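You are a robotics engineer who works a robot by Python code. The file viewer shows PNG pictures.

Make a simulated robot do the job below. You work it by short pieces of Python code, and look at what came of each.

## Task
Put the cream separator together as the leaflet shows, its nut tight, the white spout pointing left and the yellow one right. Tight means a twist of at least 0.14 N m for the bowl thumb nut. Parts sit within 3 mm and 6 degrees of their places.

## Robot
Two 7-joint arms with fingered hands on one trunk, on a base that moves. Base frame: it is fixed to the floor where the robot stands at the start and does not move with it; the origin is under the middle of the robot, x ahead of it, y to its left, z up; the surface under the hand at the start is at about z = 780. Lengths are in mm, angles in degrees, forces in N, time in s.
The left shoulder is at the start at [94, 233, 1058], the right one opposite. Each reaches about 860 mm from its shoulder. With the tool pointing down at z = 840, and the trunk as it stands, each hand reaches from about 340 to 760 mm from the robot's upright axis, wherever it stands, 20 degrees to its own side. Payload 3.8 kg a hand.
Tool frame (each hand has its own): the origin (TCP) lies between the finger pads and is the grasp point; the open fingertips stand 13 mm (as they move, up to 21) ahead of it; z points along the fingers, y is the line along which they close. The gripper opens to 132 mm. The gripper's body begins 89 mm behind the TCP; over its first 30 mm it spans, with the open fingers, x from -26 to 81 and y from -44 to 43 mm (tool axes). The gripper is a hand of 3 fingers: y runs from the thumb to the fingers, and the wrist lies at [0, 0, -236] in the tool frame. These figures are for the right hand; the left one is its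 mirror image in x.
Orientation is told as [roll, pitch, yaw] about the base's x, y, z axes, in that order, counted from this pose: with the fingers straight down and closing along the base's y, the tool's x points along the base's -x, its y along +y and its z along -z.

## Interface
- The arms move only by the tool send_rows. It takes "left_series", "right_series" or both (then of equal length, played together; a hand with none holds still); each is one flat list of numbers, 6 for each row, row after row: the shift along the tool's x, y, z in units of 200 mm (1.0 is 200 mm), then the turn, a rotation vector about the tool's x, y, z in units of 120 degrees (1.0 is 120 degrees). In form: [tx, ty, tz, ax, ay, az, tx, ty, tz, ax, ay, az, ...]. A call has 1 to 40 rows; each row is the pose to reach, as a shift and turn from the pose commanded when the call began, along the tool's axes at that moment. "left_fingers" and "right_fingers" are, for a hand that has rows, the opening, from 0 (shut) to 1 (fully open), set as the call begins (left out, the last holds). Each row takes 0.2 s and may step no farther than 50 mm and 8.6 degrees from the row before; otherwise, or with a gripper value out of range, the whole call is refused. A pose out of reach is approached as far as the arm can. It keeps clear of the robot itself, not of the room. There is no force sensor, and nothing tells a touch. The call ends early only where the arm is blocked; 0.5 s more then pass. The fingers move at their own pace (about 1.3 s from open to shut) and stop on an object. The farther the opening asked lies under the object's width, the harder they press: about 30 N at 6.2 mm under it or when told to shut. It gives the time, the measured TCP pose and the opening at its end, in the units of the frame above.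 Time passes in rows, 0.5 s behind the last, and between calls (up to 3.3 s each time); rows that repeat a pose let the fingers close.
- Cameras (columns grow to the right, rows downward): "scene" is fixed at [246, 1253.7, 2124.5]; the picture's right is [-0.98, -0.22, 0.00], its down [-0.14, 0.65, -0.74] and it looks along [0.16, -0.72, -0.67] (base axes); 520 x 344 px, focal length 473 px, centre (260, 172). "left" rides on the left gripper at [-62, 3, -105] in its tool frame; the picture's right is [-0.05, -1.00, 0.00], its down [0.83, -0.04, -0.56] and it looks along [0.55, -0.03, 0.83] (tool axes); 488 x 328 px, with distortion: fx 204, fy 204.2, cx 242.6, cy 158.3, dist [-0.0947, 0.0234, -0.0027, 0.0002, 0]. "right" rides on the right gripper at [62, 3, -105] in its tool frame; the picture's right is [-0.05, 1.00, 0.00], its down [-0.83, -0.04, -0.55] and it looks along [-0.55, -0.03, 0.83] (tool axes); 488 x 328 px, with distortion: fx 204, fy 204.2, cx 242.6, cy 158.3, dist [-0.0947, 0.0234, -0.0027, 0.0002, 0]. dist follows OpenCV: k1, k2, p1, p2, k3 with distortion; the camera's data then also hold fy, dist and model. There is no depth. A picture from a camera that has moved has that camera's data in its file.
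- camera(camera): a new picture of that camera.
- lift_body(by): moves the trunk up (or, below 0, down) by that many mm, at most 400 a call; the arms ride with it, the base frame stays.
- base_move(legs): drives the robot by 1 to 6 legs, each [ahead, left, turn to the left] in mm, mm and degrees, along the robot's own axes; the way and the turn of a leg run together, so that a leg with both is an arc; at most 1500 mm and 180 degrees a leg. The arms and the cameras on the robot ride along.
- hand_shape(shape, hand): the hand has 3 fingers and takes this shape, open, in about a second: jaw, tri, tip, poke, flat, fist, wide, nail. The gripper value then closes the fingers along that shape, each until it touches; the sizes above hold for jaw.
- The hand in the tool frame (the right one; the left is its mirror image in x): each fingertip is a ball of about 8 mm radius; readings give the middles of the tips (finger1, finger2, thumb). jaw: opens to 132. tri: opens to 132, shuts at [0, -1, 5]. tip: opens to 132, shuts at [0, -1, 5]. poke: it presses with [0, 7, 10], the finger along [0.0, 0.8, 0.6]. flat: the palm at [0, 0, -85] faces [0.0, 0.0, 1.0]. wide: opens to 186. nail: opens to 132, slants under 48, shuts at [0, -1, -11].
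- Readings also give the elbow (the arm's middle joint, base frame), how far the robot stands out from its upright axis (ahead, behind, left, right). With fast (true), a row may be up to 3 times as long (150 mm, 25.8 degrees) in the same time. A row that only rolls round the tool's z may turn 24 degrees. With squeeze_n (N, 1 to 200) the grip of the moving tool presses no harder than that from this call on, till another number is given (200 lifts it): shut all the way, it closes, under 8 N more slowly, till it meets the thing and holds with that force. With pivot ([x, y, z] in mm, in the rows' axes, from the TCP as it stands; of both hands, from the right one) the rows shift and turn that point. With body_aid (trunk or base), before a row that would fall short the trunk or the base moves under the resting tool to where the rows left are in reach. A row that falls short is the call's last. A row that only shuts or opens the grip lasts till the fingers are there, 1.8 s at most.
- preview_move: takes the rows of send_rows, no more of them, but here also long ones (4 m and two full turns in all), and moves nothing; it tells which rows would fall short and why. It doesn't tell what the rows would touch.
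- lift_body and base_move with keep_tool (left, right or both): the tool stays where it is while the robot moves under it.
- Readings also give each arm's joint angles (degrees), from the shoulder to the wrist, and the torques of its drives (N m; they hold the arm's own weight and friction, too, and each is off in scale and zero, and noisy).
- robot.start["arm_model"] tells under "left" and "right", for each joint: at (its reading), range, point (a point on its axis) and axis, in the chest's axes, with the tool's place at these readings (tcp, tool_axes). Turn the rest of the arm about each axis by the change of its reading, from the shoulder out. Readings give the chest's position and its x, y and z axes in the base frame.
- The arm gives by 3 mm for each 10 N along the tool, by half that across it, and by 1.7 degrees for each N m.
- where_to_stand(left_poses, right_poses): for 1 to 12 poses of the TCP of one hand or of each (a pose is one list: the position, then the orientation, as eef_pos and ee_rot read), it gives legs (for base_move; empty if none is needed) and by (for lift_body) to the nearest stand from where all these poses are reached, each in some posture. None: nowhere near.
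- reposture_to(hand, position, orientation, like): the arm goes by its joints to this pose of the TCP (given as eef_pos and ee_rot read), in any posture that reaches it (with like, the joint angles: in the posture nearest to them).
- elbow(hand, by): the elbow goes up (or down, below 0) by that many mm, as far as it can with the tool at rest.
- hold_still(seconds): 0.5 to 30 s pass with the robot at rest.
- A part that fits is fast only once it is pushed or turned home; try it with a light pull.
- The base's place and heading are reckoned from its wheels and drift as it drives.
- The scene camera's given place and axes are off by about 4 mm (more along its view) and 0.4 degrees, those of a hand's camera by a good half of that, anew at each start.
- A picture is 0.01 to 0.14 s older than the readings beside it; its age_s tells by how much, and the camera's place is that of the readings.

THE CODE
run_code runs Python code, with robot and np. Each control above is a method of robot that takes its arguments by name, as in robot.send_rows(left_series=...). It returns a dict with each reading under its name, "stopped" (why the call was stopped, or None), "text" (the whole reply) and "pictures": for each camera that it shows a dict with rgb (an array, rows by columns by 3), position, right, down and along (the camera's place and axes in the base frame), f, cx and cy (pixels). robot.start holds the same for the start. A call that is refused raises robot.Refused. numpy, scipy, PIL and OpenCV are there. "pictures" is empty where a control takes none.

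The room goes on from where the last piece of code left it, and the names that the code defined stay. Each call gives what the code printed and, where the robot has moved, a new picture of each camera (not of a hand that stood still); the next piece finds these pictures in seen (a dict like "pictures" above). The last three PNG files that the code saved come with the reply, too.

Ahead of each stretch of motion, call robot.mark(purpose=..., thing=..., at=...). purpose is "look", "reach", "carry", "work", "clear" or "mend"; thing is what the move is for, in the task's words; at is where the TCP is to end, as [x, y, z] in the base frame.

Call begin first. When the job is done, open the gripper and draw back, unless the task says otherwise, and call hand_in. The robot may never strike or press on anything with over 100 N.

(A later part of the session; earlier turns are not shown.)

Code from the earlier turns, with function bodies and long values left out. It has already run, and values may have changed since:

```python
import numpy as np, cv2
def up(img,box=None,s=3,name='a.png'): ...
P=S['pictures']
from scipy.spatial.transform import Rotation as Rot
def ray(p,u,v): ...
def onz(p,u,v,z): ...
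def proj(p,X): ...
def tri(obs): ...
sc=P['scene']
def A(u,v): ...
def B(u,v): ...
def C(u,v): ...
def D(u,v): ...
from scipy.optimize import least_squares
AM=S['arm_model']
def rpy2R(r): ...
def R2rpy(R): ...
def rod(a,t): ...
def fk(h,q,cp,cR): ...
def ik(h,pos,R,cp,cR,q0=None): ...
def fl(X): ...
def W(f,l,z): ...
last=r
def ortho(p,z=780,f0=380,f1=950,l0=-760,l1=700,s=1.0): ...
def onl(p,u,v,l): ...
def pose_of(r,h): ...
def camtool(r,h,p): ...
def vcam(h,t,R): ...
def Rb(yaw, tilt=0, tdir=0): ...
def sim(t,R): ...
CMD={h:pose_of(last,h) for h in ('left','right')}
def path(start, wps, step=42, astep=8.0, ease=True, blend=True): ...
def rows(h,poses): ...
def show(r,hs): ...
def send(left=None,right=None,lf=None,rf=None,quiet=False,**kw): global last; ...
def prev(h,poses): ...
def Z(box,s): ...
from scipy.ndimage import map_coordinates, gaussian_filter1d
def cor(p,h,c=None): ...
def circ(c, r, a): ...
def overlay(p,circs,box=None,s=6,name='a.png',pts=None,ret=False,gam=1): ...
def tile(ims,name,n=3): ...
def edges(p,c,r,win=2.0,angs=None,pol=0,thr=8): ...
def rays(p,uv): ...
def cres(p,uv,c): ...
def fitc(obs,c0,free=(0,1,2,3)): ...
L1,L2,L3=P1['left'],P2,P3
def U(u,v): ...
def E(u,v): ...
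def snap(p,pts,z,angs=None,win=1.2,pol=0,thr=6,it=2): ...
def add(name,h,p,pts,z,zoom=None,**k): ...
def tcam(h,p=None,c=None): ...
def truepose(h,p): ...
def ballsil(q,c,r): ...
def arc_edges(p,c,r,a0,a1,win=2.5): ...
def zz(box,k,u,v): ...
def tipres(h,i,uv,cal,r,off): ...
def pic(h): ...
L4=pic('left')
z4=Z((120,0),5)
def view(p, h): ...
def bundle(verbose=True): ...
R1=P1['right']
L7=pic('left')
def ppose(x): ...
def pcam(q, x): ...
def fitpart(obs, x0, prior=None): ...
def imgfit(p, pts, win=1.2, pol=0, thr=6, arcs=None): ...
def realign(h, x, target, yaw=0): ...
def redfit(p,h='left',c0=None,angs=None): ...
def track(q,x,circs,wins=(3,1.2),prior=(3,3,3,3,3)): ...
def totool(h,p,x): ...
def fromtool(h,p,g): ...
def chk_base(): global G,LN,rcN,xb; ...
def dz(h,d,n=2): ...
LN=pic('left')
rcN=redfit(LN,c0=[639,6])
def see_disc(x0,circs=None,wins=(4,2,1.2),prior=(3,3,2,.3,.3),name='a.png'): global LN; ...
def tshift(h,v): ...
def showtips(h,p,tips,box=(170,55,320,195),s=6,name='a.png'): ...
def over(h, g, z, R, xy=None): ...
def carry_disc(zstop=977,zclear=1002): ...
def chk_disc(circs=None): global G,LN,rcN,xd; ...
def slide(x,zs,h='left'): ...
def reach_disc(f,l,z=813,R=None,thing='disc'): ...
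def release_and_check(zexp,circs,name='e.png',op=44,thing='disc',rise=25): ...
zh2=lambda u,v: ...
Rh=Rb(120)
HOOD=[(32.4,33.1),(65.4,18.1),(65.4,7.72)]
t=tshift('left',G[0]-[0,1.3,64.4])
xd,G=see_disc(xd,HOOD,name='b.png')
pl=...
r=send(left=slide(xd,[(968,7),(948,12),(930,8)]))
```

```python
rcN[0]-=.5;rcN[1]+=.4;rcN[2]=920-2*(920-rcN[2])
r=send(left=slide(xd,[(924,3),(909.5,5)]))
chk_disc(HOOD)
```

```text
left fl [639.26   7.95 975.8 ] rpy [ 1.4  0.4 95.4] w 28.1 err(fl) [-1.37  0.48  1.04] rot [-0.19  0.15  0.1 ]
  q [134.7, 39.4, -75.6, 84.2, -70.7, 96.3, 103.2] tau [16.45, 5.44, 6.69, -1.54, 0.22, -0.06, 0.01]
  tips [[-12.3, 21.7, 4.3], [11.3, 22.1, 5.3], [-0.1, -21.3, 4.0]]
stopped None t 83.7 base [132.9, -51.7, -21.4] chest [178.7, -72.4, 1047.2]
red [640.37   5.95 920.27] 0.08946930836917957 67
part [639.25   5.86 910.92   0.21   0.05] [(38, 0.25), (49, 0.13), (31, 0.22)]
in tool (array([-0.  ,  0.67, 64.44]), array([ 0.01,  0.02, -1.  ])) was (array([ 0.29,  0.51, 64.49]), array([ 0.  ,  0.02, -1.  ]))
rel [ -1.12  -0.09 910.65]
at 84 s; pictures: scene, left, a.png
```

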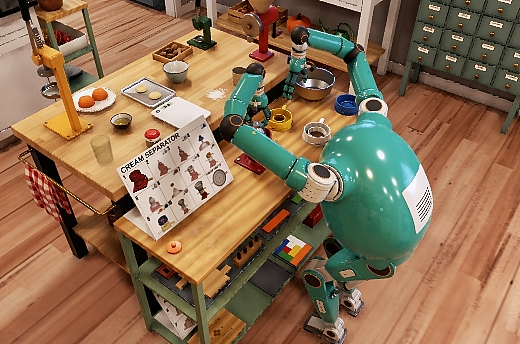

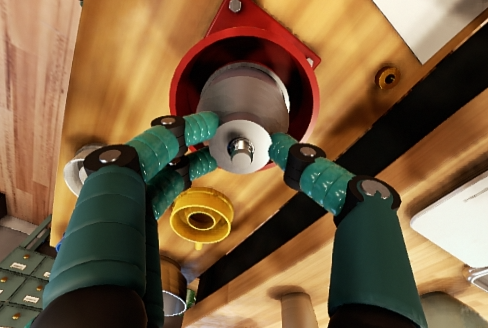

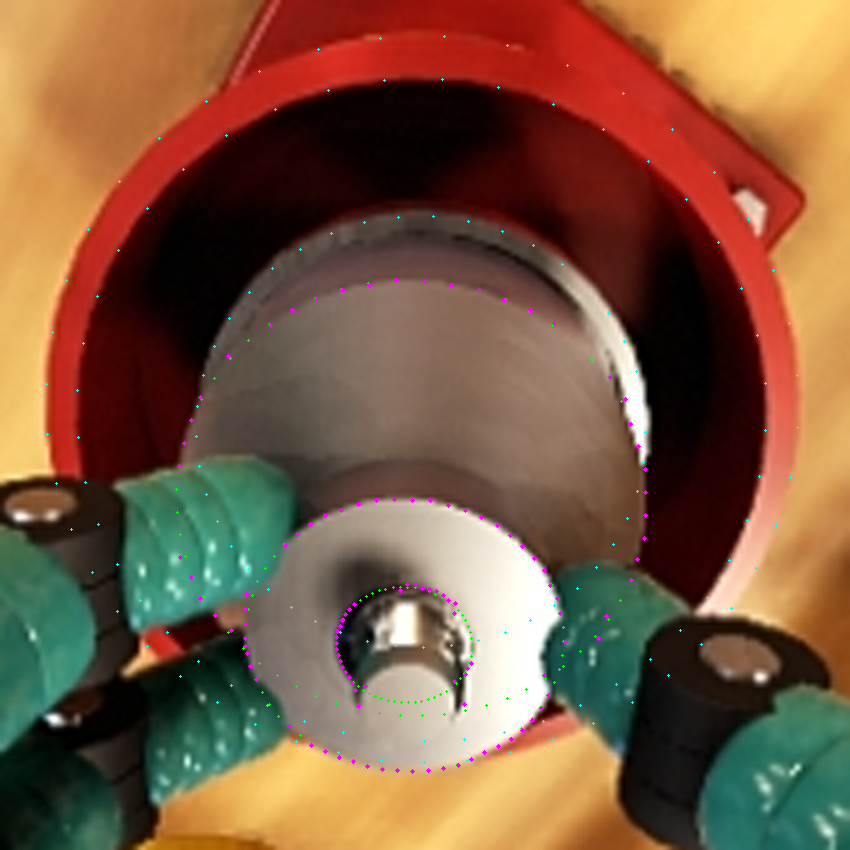

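```python
Ln1=LN
La=release_and_check(910.3,[(*b,np.arange(40,240,5.)) for b in HOOD[:1]]+[HOOD[1]],thing='bowl hood',op=56,rise=32)
Ln2=La
up(Ln1['rgb'],(365,55,410,100),16,'a.png')
ims=[cv2.resize(L7['rgb'][140:180,305:345],None,fx=16,fy=16,interpolation=cv2.INTER_CUBIC),cv2.resize(L4['rgb'][250:290,200:240],None,fx=16,fy=16,interpolation=cv2.INTER_CUBIC)]
tile(ims,'b.png',2)
```

```text
red [638.92   5.9  919.52] 0.10060854062852505 106
part [638.12   5.72 909.55   0.05   0.02] [(34, 0.15), (59, 0.11)]
seated rel [ -0.8   -0.18 910.04] [0.05 0.02]
e.png box (180, 40, 310, 180) s 6
at 86 s; pictures: scene, left, e.png, a.png, b.png
```

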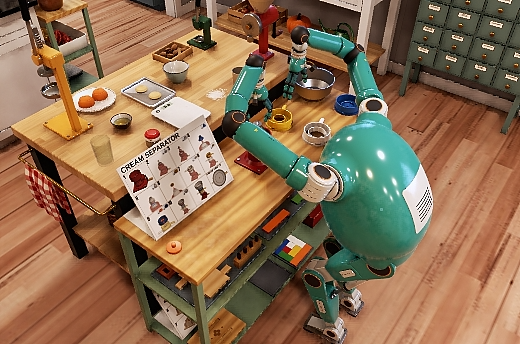

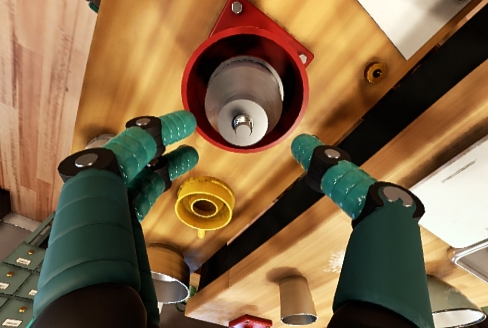

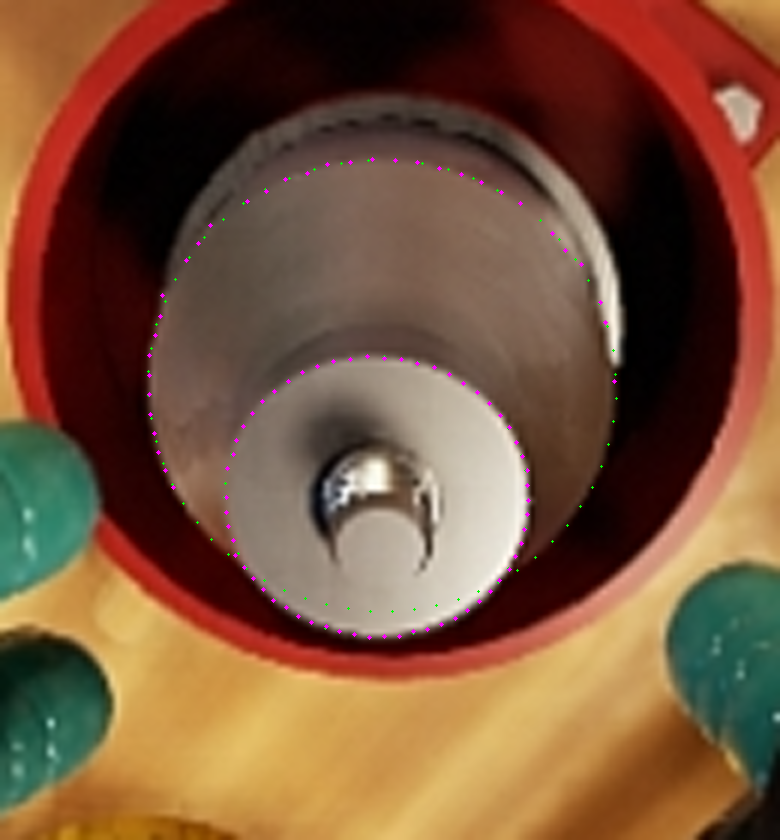

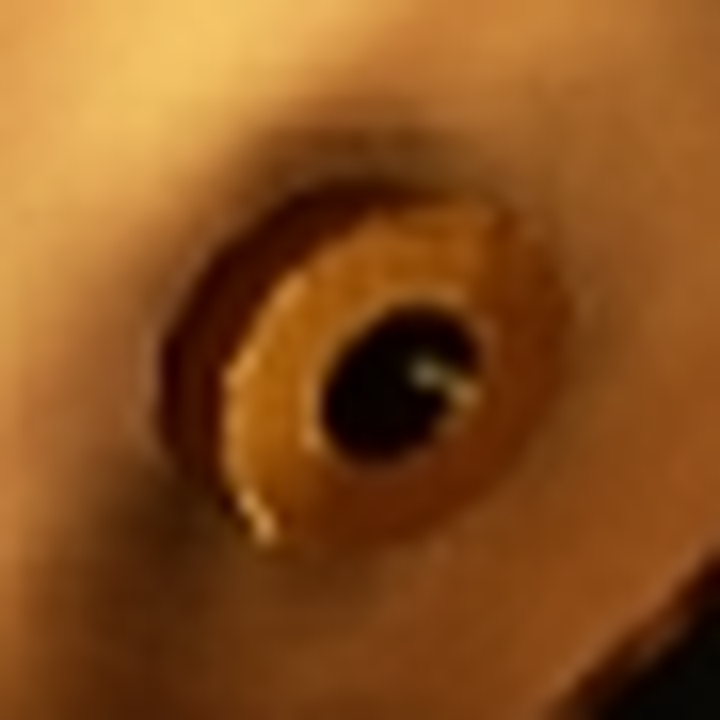

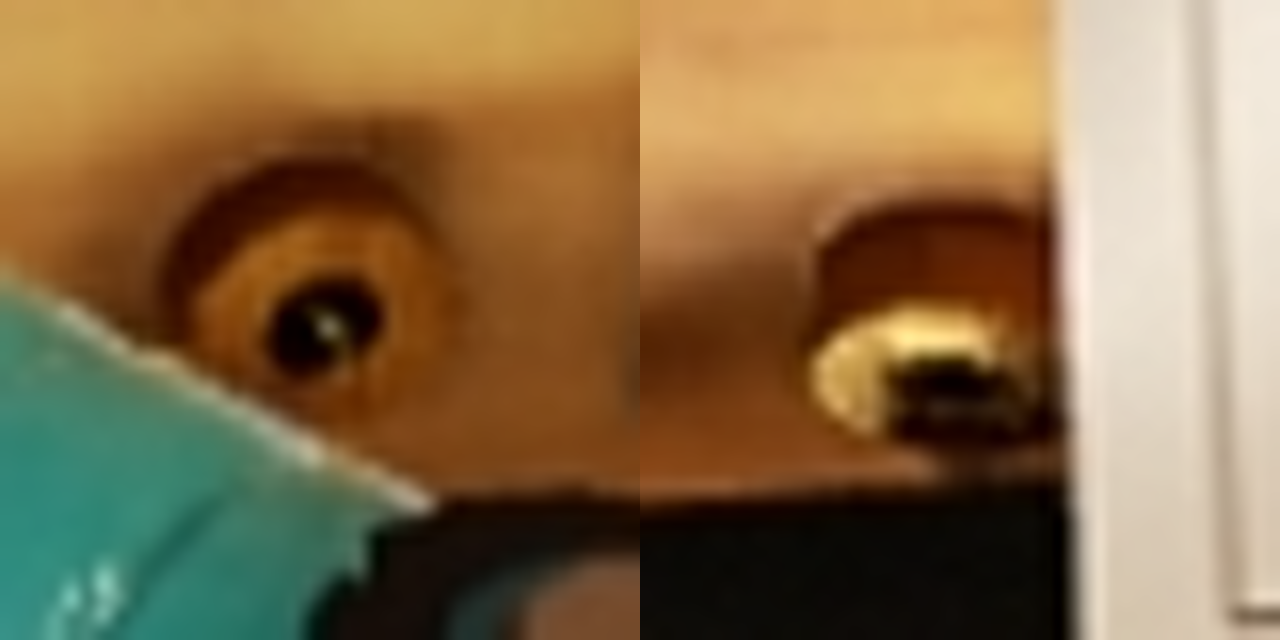

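```python
zn=Z((365,55),16);z7=Z((305,140),16);z8=lambda u,v:(200+(u-640)/16-.5,250+v/16-.5)
qa=cor(Ln1,'left');qb=cor(L7,'left');qc=view(L4,'left')
X,e=tri([(qa,*zn(400,383)),(qb,*z7(325,325)),(qc,*z8(950,385))]);print('nut top',fl(X),e);nut=fl(X)
c,e=fitc([(qa,np.array([zn(*a) for a in [(220,430),(285,270),(450,200),(570,310),(500,480),(350,555),(260,535)]]))],[*nut,14],(0,1,3));print(c,e)
c2,e=fitc([(qa,np.array([zn(*a) for a in [(158,400),(190,290),(260,215),(350,180),(185,470)]]))],[*c[:2],780,c[3]],(2,));print(c2,e)
c3,e=fitc([(qa,np.array([zn(*a) for a in [(318,410),(350,335),(430,300),(485,355),(450,435),(365,465)]]))],[*nut,6],(0,1,3));print(c3,e)
# leaflet right edge
print('stand back corner',fl(onz(qb,*z4(1130,830),781)),'front',fl(onz(qb,*z4(1210,258),785)))
q3=view(L3,'left')
for nm,q_,uv in [('L3',q3,U(1092,160)),('L7',qb,(461.,275.)),('L7',qb,(418,175))]:
    print(nm,[fl(onl(q_,*uv,l)) for l in (165,168)])
print('scene TR',fl(onl(sc,*A(622,88),160)),fl(onl(sc,*A(622,88),167)))
m=AM['right'];pp=np.array(m['point']);print([np.linalg.norm(pp[i+1]-pp[i]).round() for i in range(6)],np.linalg.norm(pp[3]-pp[1]),np.linalg.norm(pp[5]-pp[3]))
cp=np.array(last['chest position']);cR=np.array(last['chest axes']).T
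for h in ('left','right'):
  for yaw,tilt,td in ([(-90,0,0),(-90,12,70),(180,12,70),(120,15,70)] if h=='left' else [(90,0,0),(90,8,40),(60,12,35),(30,15,30),(0,12,35)]):
    q0=list(AM[h]['at']);q0[6]=0;R=Rb(yaw,tilt,td);t=W(*nut[:2],792)
    q,e=ik(h,t,R,cp,cR,q0);print(h,yaw,tilt,td,q.round(),round(e,1),'wrist',fl(t-236*R[:,2]).round(),'elbow',fl(fk(h,q,cp,cR)[2]).round())
up(seen['scene']['rgb'],(170,40,330,200),6,'a.png')
up(L7['rgb'],(330,30,488,328),3,'b.png')
```

```text
nut top [803.32 116.26 792.26] [0.7, 1.2, 1.6]
[803.58 115.94 792.26  14.98] 0.1299194782306987
[803.58 115.94 782.12  14.98] 0.16009247447141328
[804.41 116.29 792.26   7.07] 0.1090909559406047
stand back corner [833.8  160.38 781.  ] front [639.97 169.08 785.  ]
L3 [array([752.92, 165.  , 976.62]), array([744.9 , 168.  , 977.74])]
L7 [array([ 786.06,  165.  , 1006.78]), array([ 790.25,  168.  , 1005.23])]
L7 [array([735.67, 165.  , 932.29]), array([738.82, 168.  , 929.21])]
scene TR [ 799.65  160.   1049.56] [ 792.54  167.   1056.52]
[np.float64(69.0), np.float64(97.0), np.float64(228.0), np.float64(100.0), np.float64(202.0), np.float64(55.0)] 323.6971887428125 299.06842026532996
left -90 0 0 [ 113.   32.  -73.   48.  -92.   89. -142.] 0.0 wrist [ 803.  116. 1028.] elbow [ 549.  274. 1037.]
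left -90 12 70 [ 117.   29.  -81.   50.  -97.   90. -136.] 0.0 wrist [ 787.   70. 1023.] elbow [ 551.  253. 1047.]
left 180 12 70 [117.  29. -81.  50. -98.  90. 134.] 0.0 wrist [ 787.   70. 1023.] elbow [ 551.  253. 1047.]
left 120 15 70 [ 115.   27.  -76.   50. -105.   93.   75.] 0.0 wrist [ 782.   59. 1020.] elbow [ 551.  247. 1036.]
right 90 0 0 [ 124.    2. -101.   11.  115.  -83. -143.] 19.7 wrist [ 803.  116. 1028.] elbow [ 527.  -53. 1042.]
right 90 8 40 [ 122.   11.  -86.   28.   99.  -77. -134.] 0.0 wrist [ 778.   95. 1026.] elbow [ 550.  -97. 1049.]
right 60 12 35 [124.  18. -94.  43. 103. -68. -97.] 0.0 wrist [ 763.   88. 1023.] elbow [ 561. -128. 1067.]
right 30 15 30 [119.  21. -83.  50.  88. -71. -61.] 0.0 wrist [ 750.   86. 1020.] elbow [ 567. -148. 1050.]
right 0 12 35 [117.  17. -76.  43.  85. -76. -36.] 0.0 wrist [ 763.   88. 1023.] elbow [ 562. -133. 1037.]
at 86 s; pictures: a.png, b.png
```

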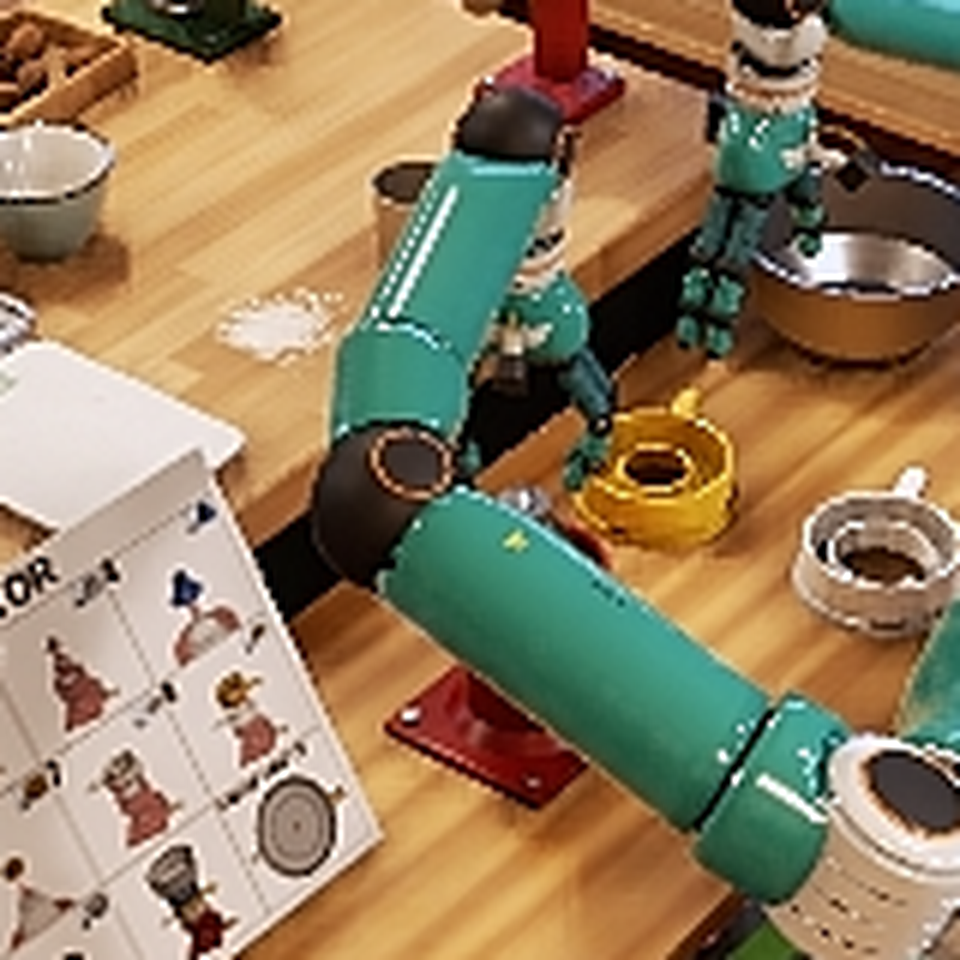

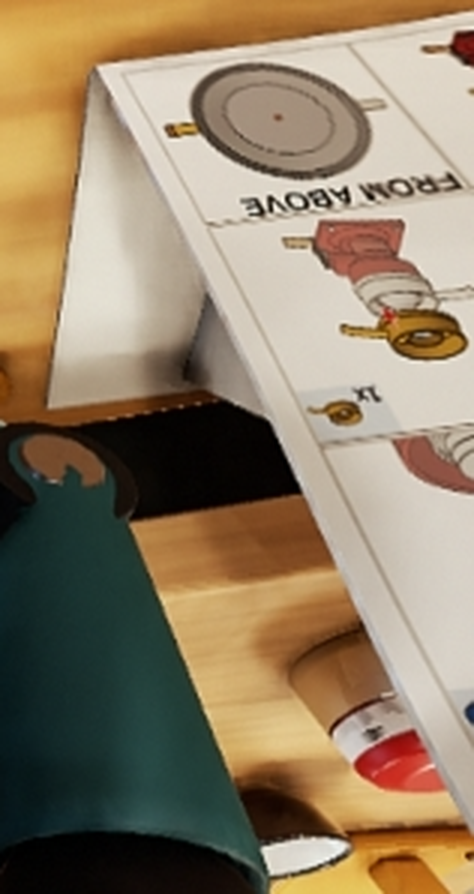

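```python
up(L4['rgb'],(150,230,260,328),7,'a.png')
up(R1['rgb'],(200,150,310,248),7,'b.png')
up(L7['rgb'],(170,170,280,268),7,'c.png')
print('strut foot',fl(onz(qb,393,155,783)))
def fz(q_,u,v):
    o,d=ray(q_,u,v);o=fl(o);d=fl(d);return o[[0,2]],d[[0,2]]/d[0]
print(fz(qc,200,283),fz(qc,200,311))
print(fz(view(R1,'right'),250,179),fz(view(R1,'right'),250,205))
```

```text
strut foot [826.96 246.89 783.  ]
(array([491.29, 949.9 ]), array([ 1.  , -0.47])) (array([491.29, 949.9 ]), array([ 1.  , -0.34]))
(array([ 537.03, 1152.37]), array([ 1. , -1.2])) (array([ 537.03, 1152.37]), array([ 1.  , -0.94]))
at 86 s; pictures: a.png, b.png, c.png
```

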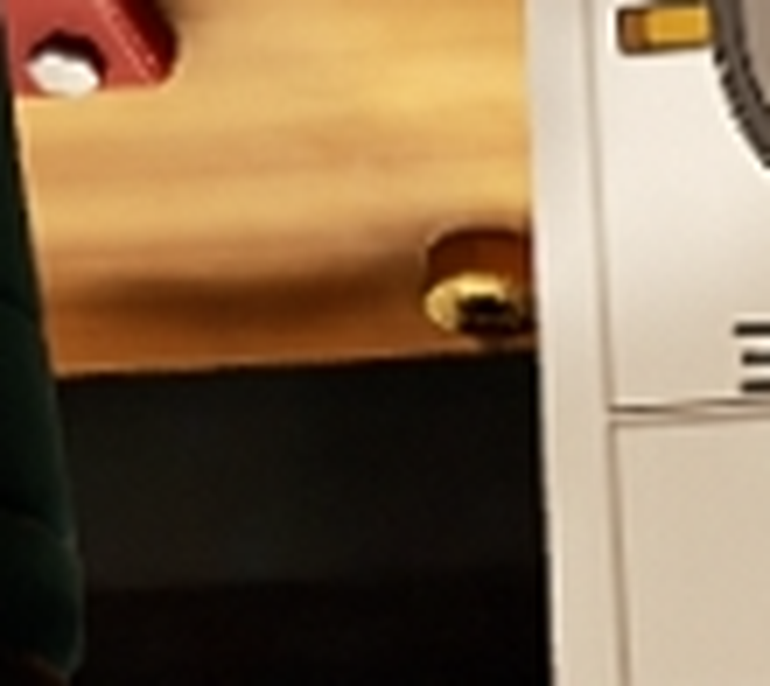

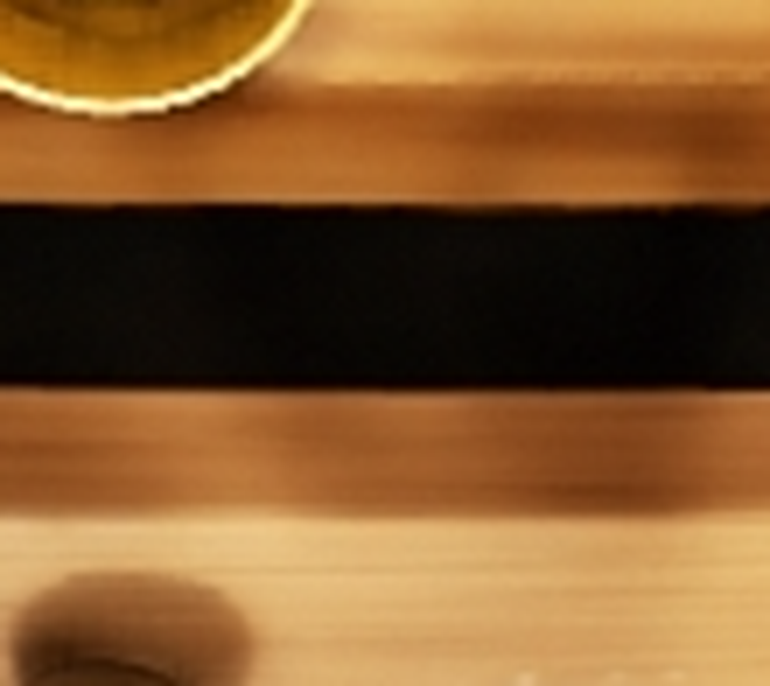

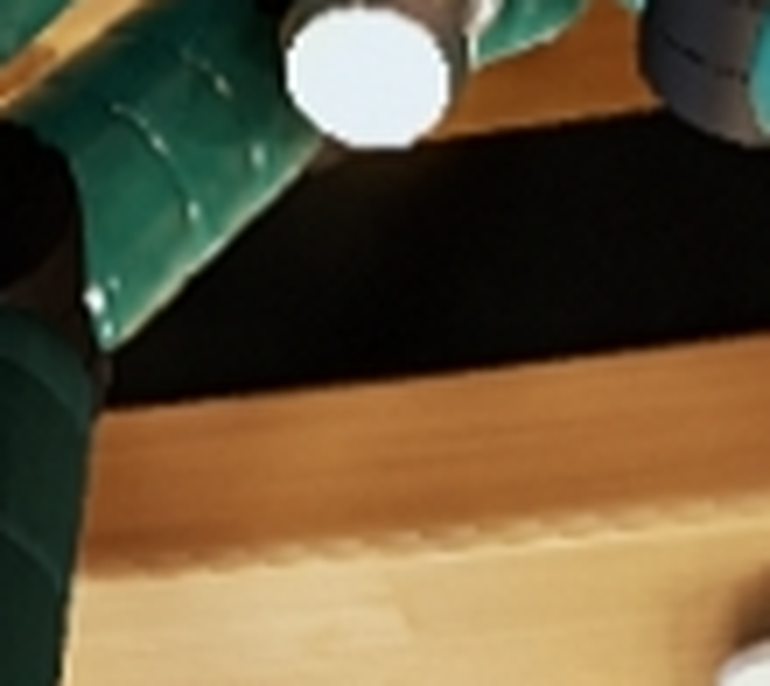

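```python
def isect(a,b):
    (o1,d1),(o2,d2)=a,b;t=np.linalg.solve(np.c_[d1,-d2],o2-o1);return o1+t[0]*d1
qr=view(R1,'right')
print('rear lower',isect(fz(qr,250,205),fz(qb,230,222.6)),'upper',isect(fz(qr,250,223.2),fz(qb,230,246.5)))
# crude collision model
def leafd(X):
    X=np.array([fl(x) for x in np.atleast_2d(X)]);a=np.array([639,785.]);b=np.array([806,1055.]);u=(b-a)/np.linalg.norm(b-a)
    t=np.clip((X[:,[0,2]]-a)@u,0,np.linalg.norm(b-a));P_=a+t[:,None]*u;le=168-8*t/317
    return np.sqrt(((X[:,[0,2]]-P_)**2).sum(1)+np.maximum(le-X[:,1],0)**2)
def machd(X,prof=((920,61),(943,34),(976,19),(989,7))):
    X=np.array([fl(x) for x in np.atleast_2d(X)]);rr=np.linalg.norm(X[:,:2]-[639.3,6],axis=1)
    return np.min([np.hypot(np.maximum(rr-r_,0),np.maximum(X[:,2]-z,0)) for z,r_ in prof],axis=0)
def handballs(h,op=46):
    sx=-1 if h=='left' else 1;w=op/2+8
    B_=[((0,-w,4),8),((12,w,5),8),((-12,w,5),8),((0,-w-22,-20),13),((14,w+22,-20),13),((-14,w+22,-20),13),((0,-w-26,-52),15),((14,w+26,-52),15),((-14,w+26,-52),15),
        ((0,-25,-105),26),((0,25,-105),26),((62*sx,3,-110),21),((0,0,-150),36),((-30*sx,0,-140),16),((0,0,-190),32),((0,0,-236),33)]
    return B_
def clear(h,pl,op=46,q0=None):
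    q=np.array(last[h+'_joint angles'] if q0 is None else q0);cp=np.array(last['chest position']);cR=np.array(last['chest axes']).T
    for p,R in pl:
        B_=handballs(h,op);X=np.array([p+R@np.array(b[0]) for b in B_]);rr=np.array([b[1] for b in B_])
        q,e=ik(h,p,R,cp,cR,q);el=fk(h,q,cp,cR)[2];wr=X[-1];Xa=np.array([wr+(el-wr)*a for a in np.linspace(0,1,12)]);ra=np.linspace(34,46,12)
        print(fl(p).round(),'leaf hand/arm',(leafd(X)-rr).min().round(),(leafd(Xa)-ra).min().round(),'mach',(machd(X)-rr).min().round(),(machd(Xa)-ra).min().round(),'fmax',max(fl(x)[0]+r_ for x,r_ in zip(X,rr)).round(),'q',q.round(),round(e,1))
Rn=Rb(208,9.5,30)
tgn=W(804,116,790.2)-Rn@np.array([0,1.5,4.7])
pre=tgn+np.array([0,0,22])+W(-2,-2,0)
pl=path(CMD['left'],[(W(645,8,1022),Rb(130),20),(W(735,35,1010),Rb(170,5,30)),(W(785,72,935),Rb(200,9,30)),(W(795,95,850),Rn),(pre,Rn,22)],step=34)
clear('left',pl+[(tgn,Rn)])
print(prev('left',pl+[(tgn,Rn)]))
```

```text
rear lower [841.39 867.44] upper [850.54 905.27]
[ 643.    8. 1014.] leaf hand/arm 140.0 235.0 mach 22.0 217.0 fmax 705.0 q [139.  39. -75.  79. -69. 100. 106.] 0.0
[ 651.   10. 1020.] leaf hand/arm 134.0 236.0 mach 21.0 222.0 fmax 708.0 q [140.  38. -76.  77. -69. 101. 111.] 0.0
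[ 667.   15. 1019.] leaf hand/arm 121.0 230.0 mach 16.0 221.0 fmax 718.0 q [140.  38. -77.  74. -70. 100. 116.] 0.0
[ 684.   20. 1017.] leaf hand/arm 108.0 223.0 mach 17.0 220.0 fmax 728.0 q [140.  37. -79.  71. -71. 100. 121.] 0.0
[ 701.   25. 1015.] leaf hand/arm 95.0 215.0 mach 29.0 218.0 fmax 738.0 q [140.  36. -80.  68. -72.  99. 125.] 0.0
[ 718.   30. 1012.] leaf hand/arm 83.0 207.0 mach 41.0 216.0 fmax 754.0 q [140.  35. -82.  64. -73.  99. 130.] 0.0
[ 734.   36. 1006.] leaf hand/arm 71.0 196.0 mach 55.0 211.0 fmax 769.0 q [140.  34. -83.  60. -74.  98. 134.] 0.0
[748.  45. 991.] leaf hand/arm 58.0 180.0 mach 64.0 202.0 fmax 781.0 q [139.  34. -84.  60. -75.  96. 140.] 0.0
[761.  54. 972.] leaf hand/arm 45.0 161.0 mach 61.0 190.0 fmax 791.0 q [137.  35. -86.  60. -76.  94. 147.] 0.0
[773.  63. 953.] leaf hand/arm 35.0 141.0 mach 68.0 179.0 fmax 809.0 q [136.  35. -88.  59. -78.  92. 153.] 0.0
[783.  72. 930.] leaf hand/arm 26.0 122.0 mach 60.0 166.0 fmax 825.0 q [135.  35. -92.  60. -77.  88. 159.] 0.0
[789.  81. 901.] leaf hand/arm 21.0 97.0 mach 53.0 150.0 fmax 833.0 q [133.  36. -93.  61. -78.  85. 162.] 0.0
[793.  90. 870.] leaf hand/arm 26.0 75.0 mach 39.0 134.0 fmax 839.0 q [130.  36. -94.  62. -80.  82. 166.] 0.0
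[796.  99. 845.] leaf hand/arm 30.0 57.0 mach 27.0 124.0 fmax 843.0 q [128.  37. -95.  63. -81.  79. 168.] 0.0
[799. 110. 826.] leaf hand/arm 29.0 42.0 mach 29.0 120.0 fmax 846.0 q [126.  37. -96.  63. -82.  77. 167.] 0.0
[801. 115. 817.] leaf hand/arm 29.0 34.0 mach 34.0 119.0 fmax 848.0 q [125.  38. -96.  63. -82.  76. 167.] 0.0
[803. 117. 795.] leaf hand/arm 30.0 24.0 mach 36.0 111.0 fmax 850.0 q [123.  37. -97.  62. -83.  74. 167.] 0.0
every row is in reach
left fingertips at the last pose, as now bent (base frame): [[768.0, -265.0, 788.0], [792.0, -265.0, 792.0], [776.0, -193.0, 791.0]]
at 86 s; pictures: scene
```

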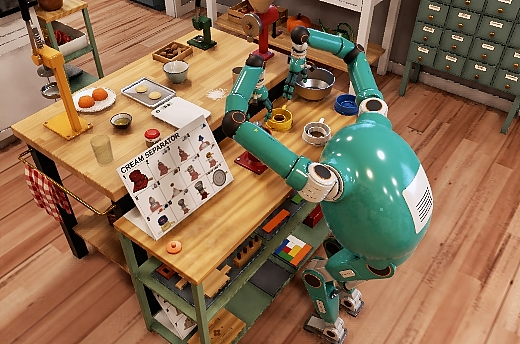

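```python
def lineedges(q,par,ls,win,pol):
    out=[];img=q['rgb'].astype(float).sum(2);t=np.arange(-win-1,win+1.01,.1)
    for l in ls:
        a=proj(q,W(par[0]+par[1]*l/1000,l,par[2]))[0];b=proj(q,W(par[0]+par[1]*(l+2)/1000,l+2,par[2]))[0];c=proj(q,W(par[0]+par[1]*l/1000,l,par[2]+2))[0]
        n=np.array([(b-a)[1],-(b-a)[0]]);n/=np.linalg.norm(n);n*=np.sign(n@(c-a));xy=a+t[:,None]*n
        if xy.min()<1 or xy[:,0].max()>486 or xy[:,1].max()>326: continue
        v=map_coordinates(img,[xy[:,1],xy[:,0]],order=1);g=pol*gaussian_filter1d(v,6,order=1)[10:-10];i=g.argmax()
        if 0<i<len(g)-1: out.append(xy[i+10])
    return np.array(out)
obs=[(qr,np.array([(200+u/7-.5,150+v/7-.5) for u,v in [(20,387),(400,389),(750,389)]])),(qb,np.array([(170+u/7-.5,170+v/7-.5) for u,v in [(120,407),(450,370),(760,332)]])),
     (q3,np.array([U(1110,366),U(1470,398)])),(view(L2,'left'),np.array([U(1530,462)])),(cor(P['right'],'right'),np.array([C(20,530),C(480,655),C(880,758)])),(qb,np.array([(330+u/3-.5,30+v/3-.5) for u,v in [(150,515),(285,497)]]))]
def lres(par,obs):
    o_=[]
    for q,uv in obs:
        d=rays(q,uv);o=np.array(q['position']);t=(par[2]-o[2])/d[:,2];X=np.array([fl(x) for x in o+d*t[:,None]])
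        o_.append((X[:,0]-par[0]-par[1]*X[:,1]/1000)*np.abs(d[:,2])/np.linalg.norm(d,axis=1))
    return o_
s=least_squares(lambda p:np.concatenate(lres(p,obs)),[850,0,865],loss='soft_l1');print(s.x,lres(s.x,obs))
obs2=[(qr,np.array([(200+u/7-.5,150+v/7-.5) for u,v in [(20,512),(400,515),(750,517)]])),(qb,np.array([(170+u/7-.5,170+v/7-.5) for u,v in [(120,575),(450,540),(760,505)]])),(q3,np.array([U(1110,290),U(1480,315)])),(sc,np.array([D(345,580),D(700,350),D(850,240)]))]
s2=least_squares(lambda p:np.concatenate(lres(p,obs2)),[850,0,905],loss='soft_l1');print(s2.x,lres(s2.x,obs2))
pts=proj(q3,[W(s.x[0]+s.x[1]*l/1000,l,z) for l in range(-150,200,10) for z in (s.x[2],s2.x[2])])
overlay(q3,[],box=(0,170,170,300),s=5,pts=pts)
```

```text
[869.37  14.62 845.05] [array([ 0.15, -0.72, -0.74]), array([0.36, 0.37, 0.65]), array([ 0.42, -1.32]), array([-0.08]), array([ 3.22, -2.51, -0.07]), array([-0.51,  1.39])]
[863.76  23.77 898.01] [array([1.23, 0.12, 0.41]), array([ 1.55,  0.35, -0.06]), array([-3.38,  0.05]), array([  0.01, -13.37,  -6.42])]
a.png box (0, 170, 170, 300) s 5
at 86 s; pictures: a.png
```

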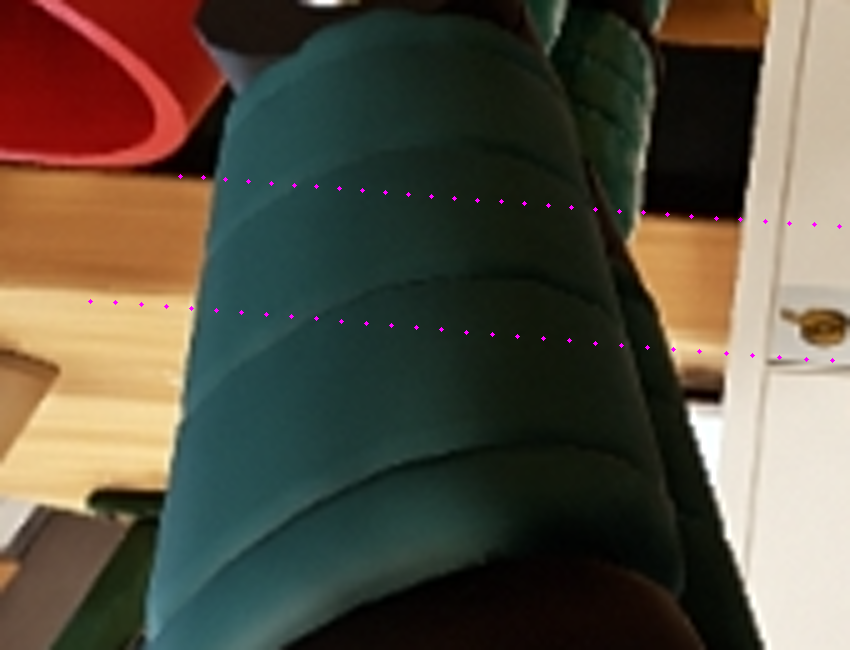

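```python
Rn=Rb(205,9.5,28)
tgn=W(804,116,790.2)-Rn@np.array([0,1.5,4.7])
pre=tgn+np.array([0,0,20])+W(-2,-2,0)
pl=path(CMD['left'],[(W(645,8,1024),Rb(130),20),(W(735,33,1012),Rb(170,5,28)),(W(783,68,935),Rb(198,9,28)),(W(795,95,850),Rn,28),(pre,Rn,20)],step=34)
robot.mark(purpose='reach',thing='bowl thumb nut',at=[float(x) for x in tgn])
r=send(left=pl,lf=46/132);print(fl(r['left_elbow']))
NUT=[(12,14.6),(12,7.0),(0.5,15,np.arange(130,290,5.))]
xd,G=see_disc([804,116,780.3,0,0],NUT)
```

```text
left fl [799.59 113.84 817.6 ] rpy [  -0.2    9.4 -179.8] w 46.2 err(fl) [-1.09 -1.16  2.75] rot [-0.3   0.09 -0.11]
  q [124.7, 38.5, -94.3, 64.5, -83.4, 76.6, 164.3] tau [18.37, 6.62, 5.8, -1.86, -0.07, -0.08, -0.04]
  tips [[-12.1, 30.0, 5.3], [11.5, 30.5, 5.0], [-0.4, -32.1, 3.8]]
stopped None t 89.6 base [132.9, -51.7, -21.4] chest [179.3, -72.3, 1045.6]
[ 545.27  294.16 1096.4 ]
part [803.63 117.55 779.79  -1.07  -0.26] [(59, 0.36), (58, 0.65), (23, 0.21)]
in tool (array([-1.63, -0.22, 37.3 ]), array([ 0.15, -0.01, -0.99]))
a.png box (170, 55, 320, 195) s 6
at 90 s; pictures: scene, left, a.png
```

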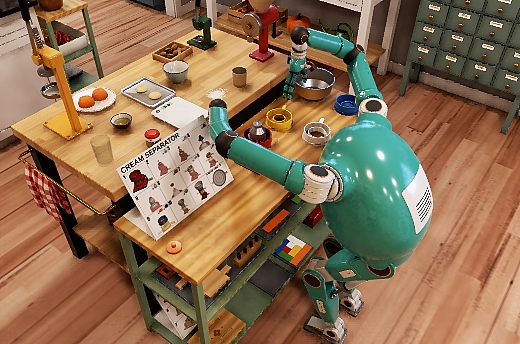

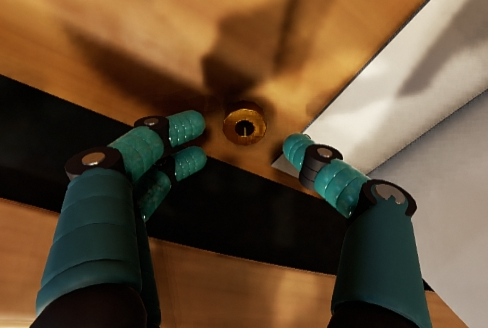

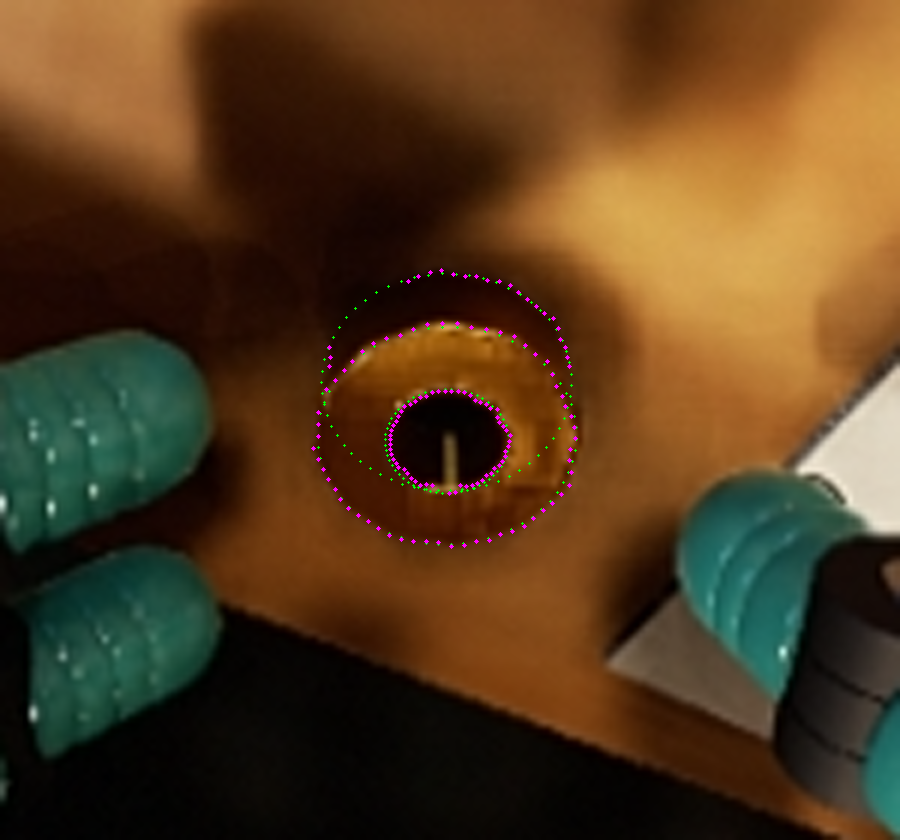

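```python
NUT=[(12,14.7),(12,6.7),(0.5,15,np.arange(130,290,5.))]
xd,pts=track(cor(LN,'left'),[803.6,117.5,780.3,0,0],NUT,wins=(2,1.2),prior=(3,3,1,.1,.1));G=totool('left',LN,xd);print(G)
Lnut0=LN
t=tshift('left',G[0]+9.7*G[1]-[0,1.3,4.8])
r=send(left=path(CMD['left'],[t],step=9,ease=False))
xd,G=see_disc(xd,NUT,wins=(3,1.2),prior=(3,3,1.5,.1,.1))
print('tip heights',[round(float((np.array(c)-G[0])@G[1]),1) for c in r['left_fingertips']])
```

```text
part [803.79 117.65 779.54  -1.67  -0.02] [(57, 0.3), (60, 0.23), (23, 0.19)]
(array([-1.49, -0.25, 37.58]), array([ 0.14, -0.02, -0.99]))
left fl [802.89 116.46 795.6 ] rpy [  -0.1    9.5 -179.8] w 46.2 err(fl) [-0.31 -1.82  3.61] rot [-0.4  -0.01 -0.12]
  q [122.7, 37.7, -94.7, 63.3, -84.4, 74.7, 163.9] tau [16.15, 6.19, 4.91, -0.98, 0.12, 0.02, 0.02]
  tips [[-12.1, 30.0, 5.3], [11.5, 30.5, 5.0], [-0.4, -32.1, 3.8]]
stopped None t 90.5 base [132.9, -51.7, -21.4] chest [179.0, -72.3, 1045.7]
part [803.37 117.14 779.77  -1.66  -0.02] [(51, 0.29), (60, 0.24), (17, 0.25)]
in tool (array([-2.01,  0.34, 16.94]), array([ 0.14, -0.01, -0.99]))
a.png box (170, 55, 320, 195) s 6
tip heights [9.8, 13.4, 13.6]
at 91 s; pictures: scene, left, a.png
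```

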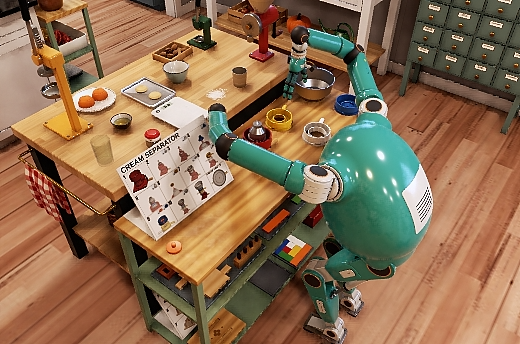

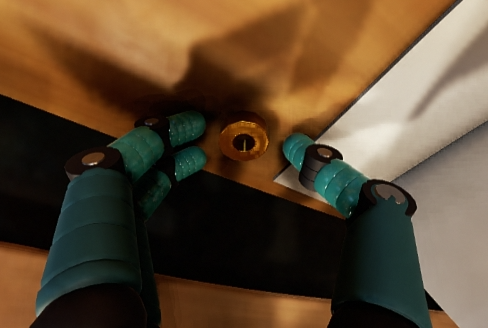

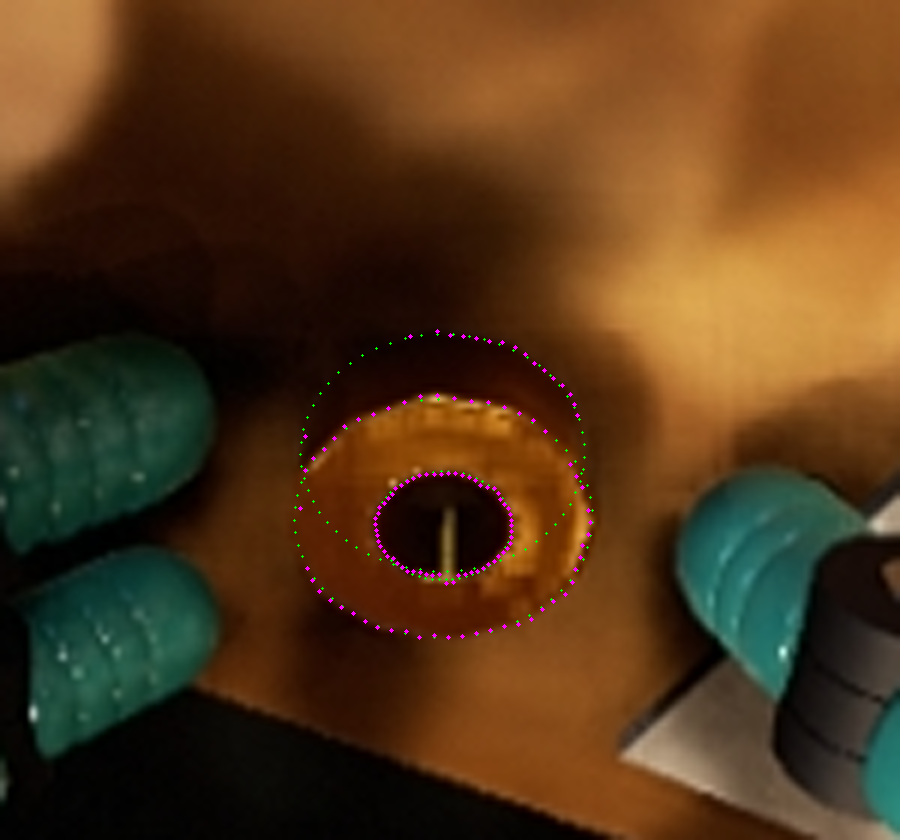

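```python
p,R=CMD['left'];piv=p+R@np.array([-12,30,5.3])
def pivot(pose,pv,rv):
    p,R=pose;Q=R@Rot.from_rotvec(np.radians(rv)).as_matrix()@R.T;return (pv+Q@(p-pv),Q@R)
meas=truepose('left',LN)
for rv in ([0,0,0],[0,-2,0],[-1,-2,0],[0,-3,0]):
    t=pivot(meas,meas[0]+meas[1]@np.array([-12,30,5.3]),rv)
    print(rv,[round(float((t[0]+t[1]@np.array(c))[2]),1) for c in [(-12,20,5),(12,20,5),(0,-21,4)]]);clear('left',[t])
```

```text
[0, 0, 0] [789.9, 793.9, 792.9]
[802. 117. 797.] leaf hand/arm 27.0 23.0 mach 37.0 113.0 fmax 847.0 q [123.  38. -95.  63. -84.  75. 164.] 0.0
[0, -2, 0] [789.9, 793.1, 792.4]
[803. 117. 796.] leaf hand/arm 25.0 17.0 mach 41.0 118.0 fmax 848.0 q [122.  37. -94.  61. -83.  76. 162.] 0.0
[-1, -2, 0] [789.7, 792.9, 791.6]
[803. 117. 796.] leaf hand/arm 22.0 15.0 mach 41.0 119.0 fmax 848.0 q [122.  38. -94.  62. -83.  75. 162.] 0.0
[0, -3, 0] [789.9, 792.6, 792.2]
[803. 117. 796.] leaf hand/arm 23.0 14.0 mach 42.0 121.0 fmax 849.0 q [122.  37. -93.  59. -82.  77. 160.] 0.0
at 91 s; pictures: none, as the robot has not moved
```

```python
t=pivot(CMD['left'],piv,[-1,-2,0]);t=(t[0]+R@np.array([-1.0,-.8,0]),t[1])
r=send(left=[t,t,t],lf=0,squeeze_n=15)
NUT=[(10.5,14.7),(10.5,6.7),(0.3,15,np.arange(130,290,5.))]
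xd,G=see_disc([xd[0],xd[1],781.3,0,0],NUT,wins=(3,1.2),prior=(3,3,1.5,1,1))
print('tip heights',[round(float((np.array(c)-G[0])@G[1]),1) for c in r['left_fingertips']])
```

```text
left fl [800.77 117.24 795.5 ] rpy [   1.2    7.5 -179.5] w 23.0 err(fl) [-1.45 -1.56  4.58] rot [-0.7  -0.02  0.15]
  q [122.0, 38.1, -93.5, 62.1, -82.7, 74.8, 162.0] tau [15.03, 6.4, 3.48, -0.95, 0.01, 0.52, 0.0]
  tips [[-11.8, 24.6, 4.6], [12.4, 18.7, 6.6], [0.1, -20.4, 4.7]]
stopped None t 91.6 base [132.9, -51.8, -21.4] chest [179.0, -72.5, 1045.6]
part [803.51 114.69 782.34   0.23   0.42] [(54, 0.29), (59, 0.39), (16, 0.07)]
in tool (array([-2.38,  1.43, 13.31]), array([ 0.14,  0.02, -0.99]))
a.png box (170, 55, 320, 195) s 6
tip heights [7.7, 8.9, 8.5]
at 92 s; pictures: scene, left, a.png
```

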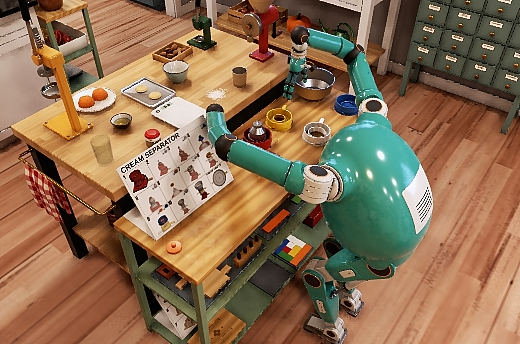

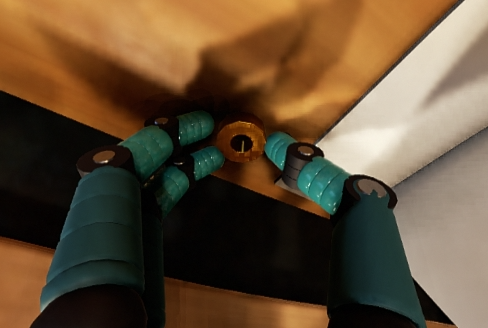

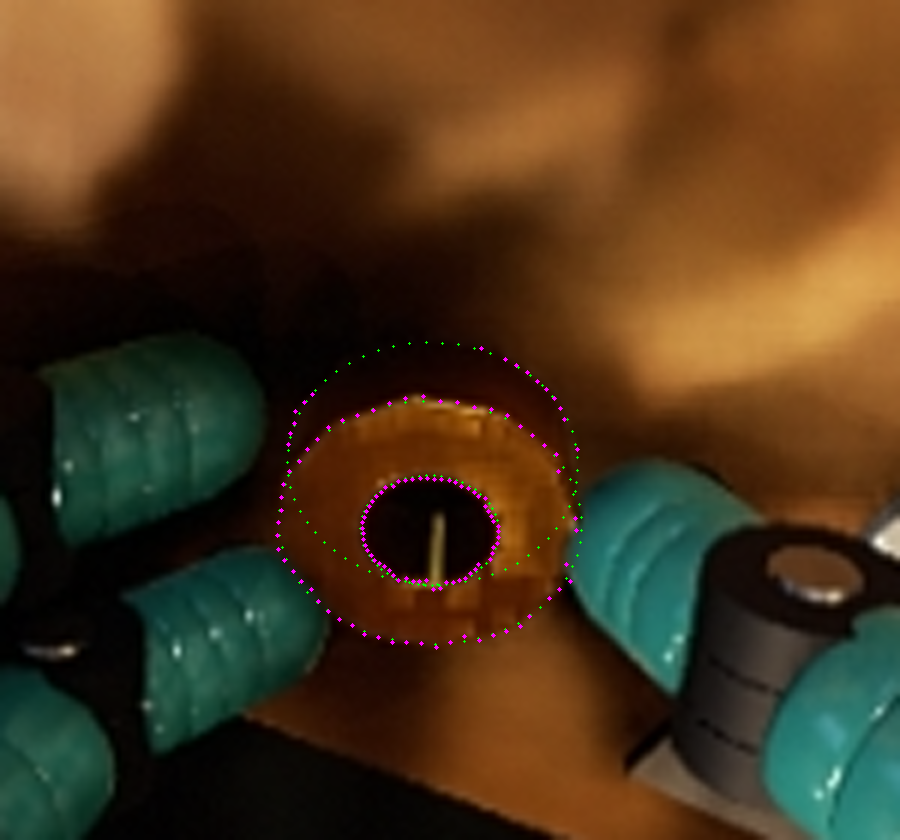

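```python
robot.mark(purpose='carry',thing='bowl thumb nut',at=[float(x) for x in W(639.3,6,995)])
p,R=CMD['left']
r=send(left=[(p+[0,0,3],R),(p+[0,0,4.5],R),(p+[0,0,5.5],R),(p+[0,0,8],R),(p+[0,0,12],R)],lf=0)
LN=pic('left');xd,G=see_disc(fromtool('left',LN,G),NUT,wins=(3,1.2),prior=(3,3,2,3,3))
print('tip heights',[round(float((np.array(c)-G[0])@G[1]),1) for c in r['left_fingertips']])
```

```text
left fl [802.34 118.62 803.1 ] rpy [   0.7    7.4 -179.7] w 20.5 err(fl) [ 0.12 -0.18  0.18] rot [-0.2   0.09  0.02]
  q [122.7, 38.2, -93.5, 62.0, -82.4, 75.9, 161.7] tau [19.4, 6.73, 5.94, -1.47, 0.06, -0.03, -0.02]
  tips [[-12.2, 19.2, 4.7], [11.4, 15.9, 4.8], [-0.9, -19.3, 4.8]]
stopped None t 93.0 base [132.9, -51.7, -21.4] chest [179.3, -72.4, 1045.6]
part [805.9  118.72 784.46   0.63  -3.43] [(39, 0.5), (60, 0.38), (8, 0.71)]
in tool (array([ 0.22,  0.66, 19.14]), array([ 0.12,  0.07, -0.99]))
a.png box (170, 55, 320, 195) s 6
tip heights [14.2, 16.6, 12.7]
at 93 s; pictures: scene, left, a.png
```

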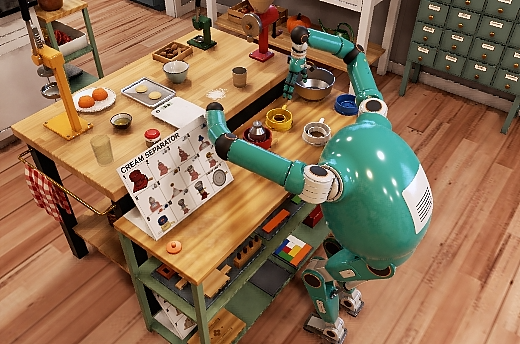

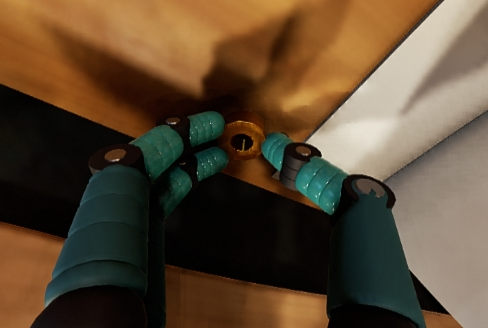

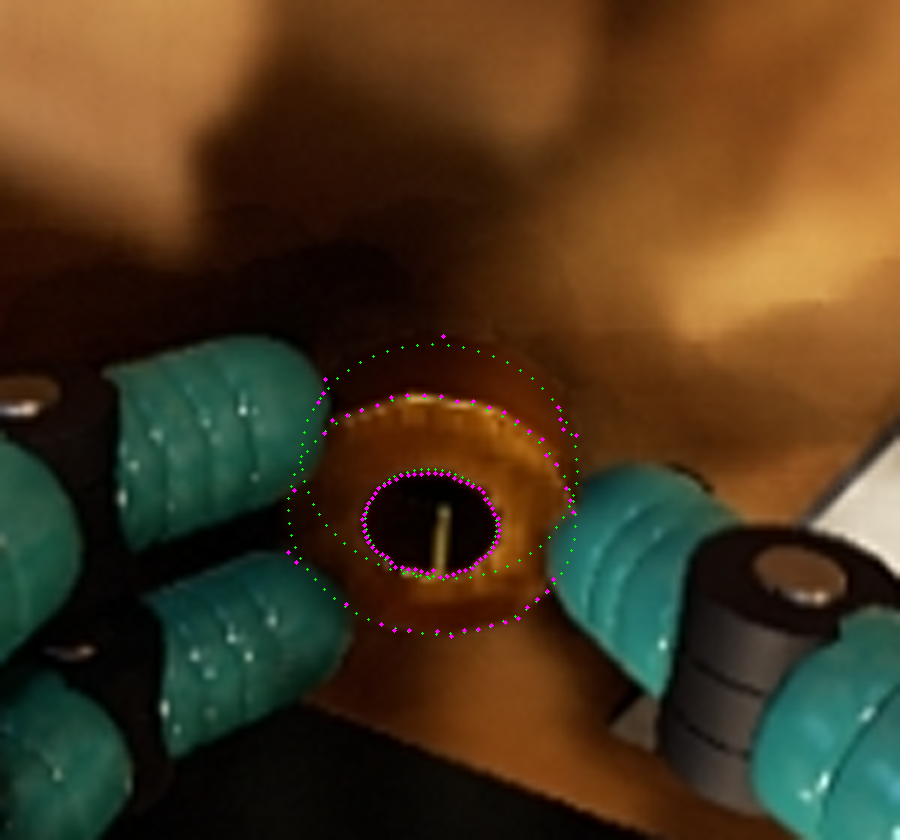

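```python
ps=[pic('left') for i in range(4)]
av=np.mean([p['rgb'] for p in ps],0)/255
LNa=dict(ps[0]);LNa['rgb']=(np.clip(av*1.6,0,1)**0.55*255).astype(np.uint8)
showtips('left',LNa,last['left_fingertips'],box=(195,95,295,185),s=10)
```

```text
a.png box (195, 95, 295, 185) s 10
at 93 s; pictures: a.png
```

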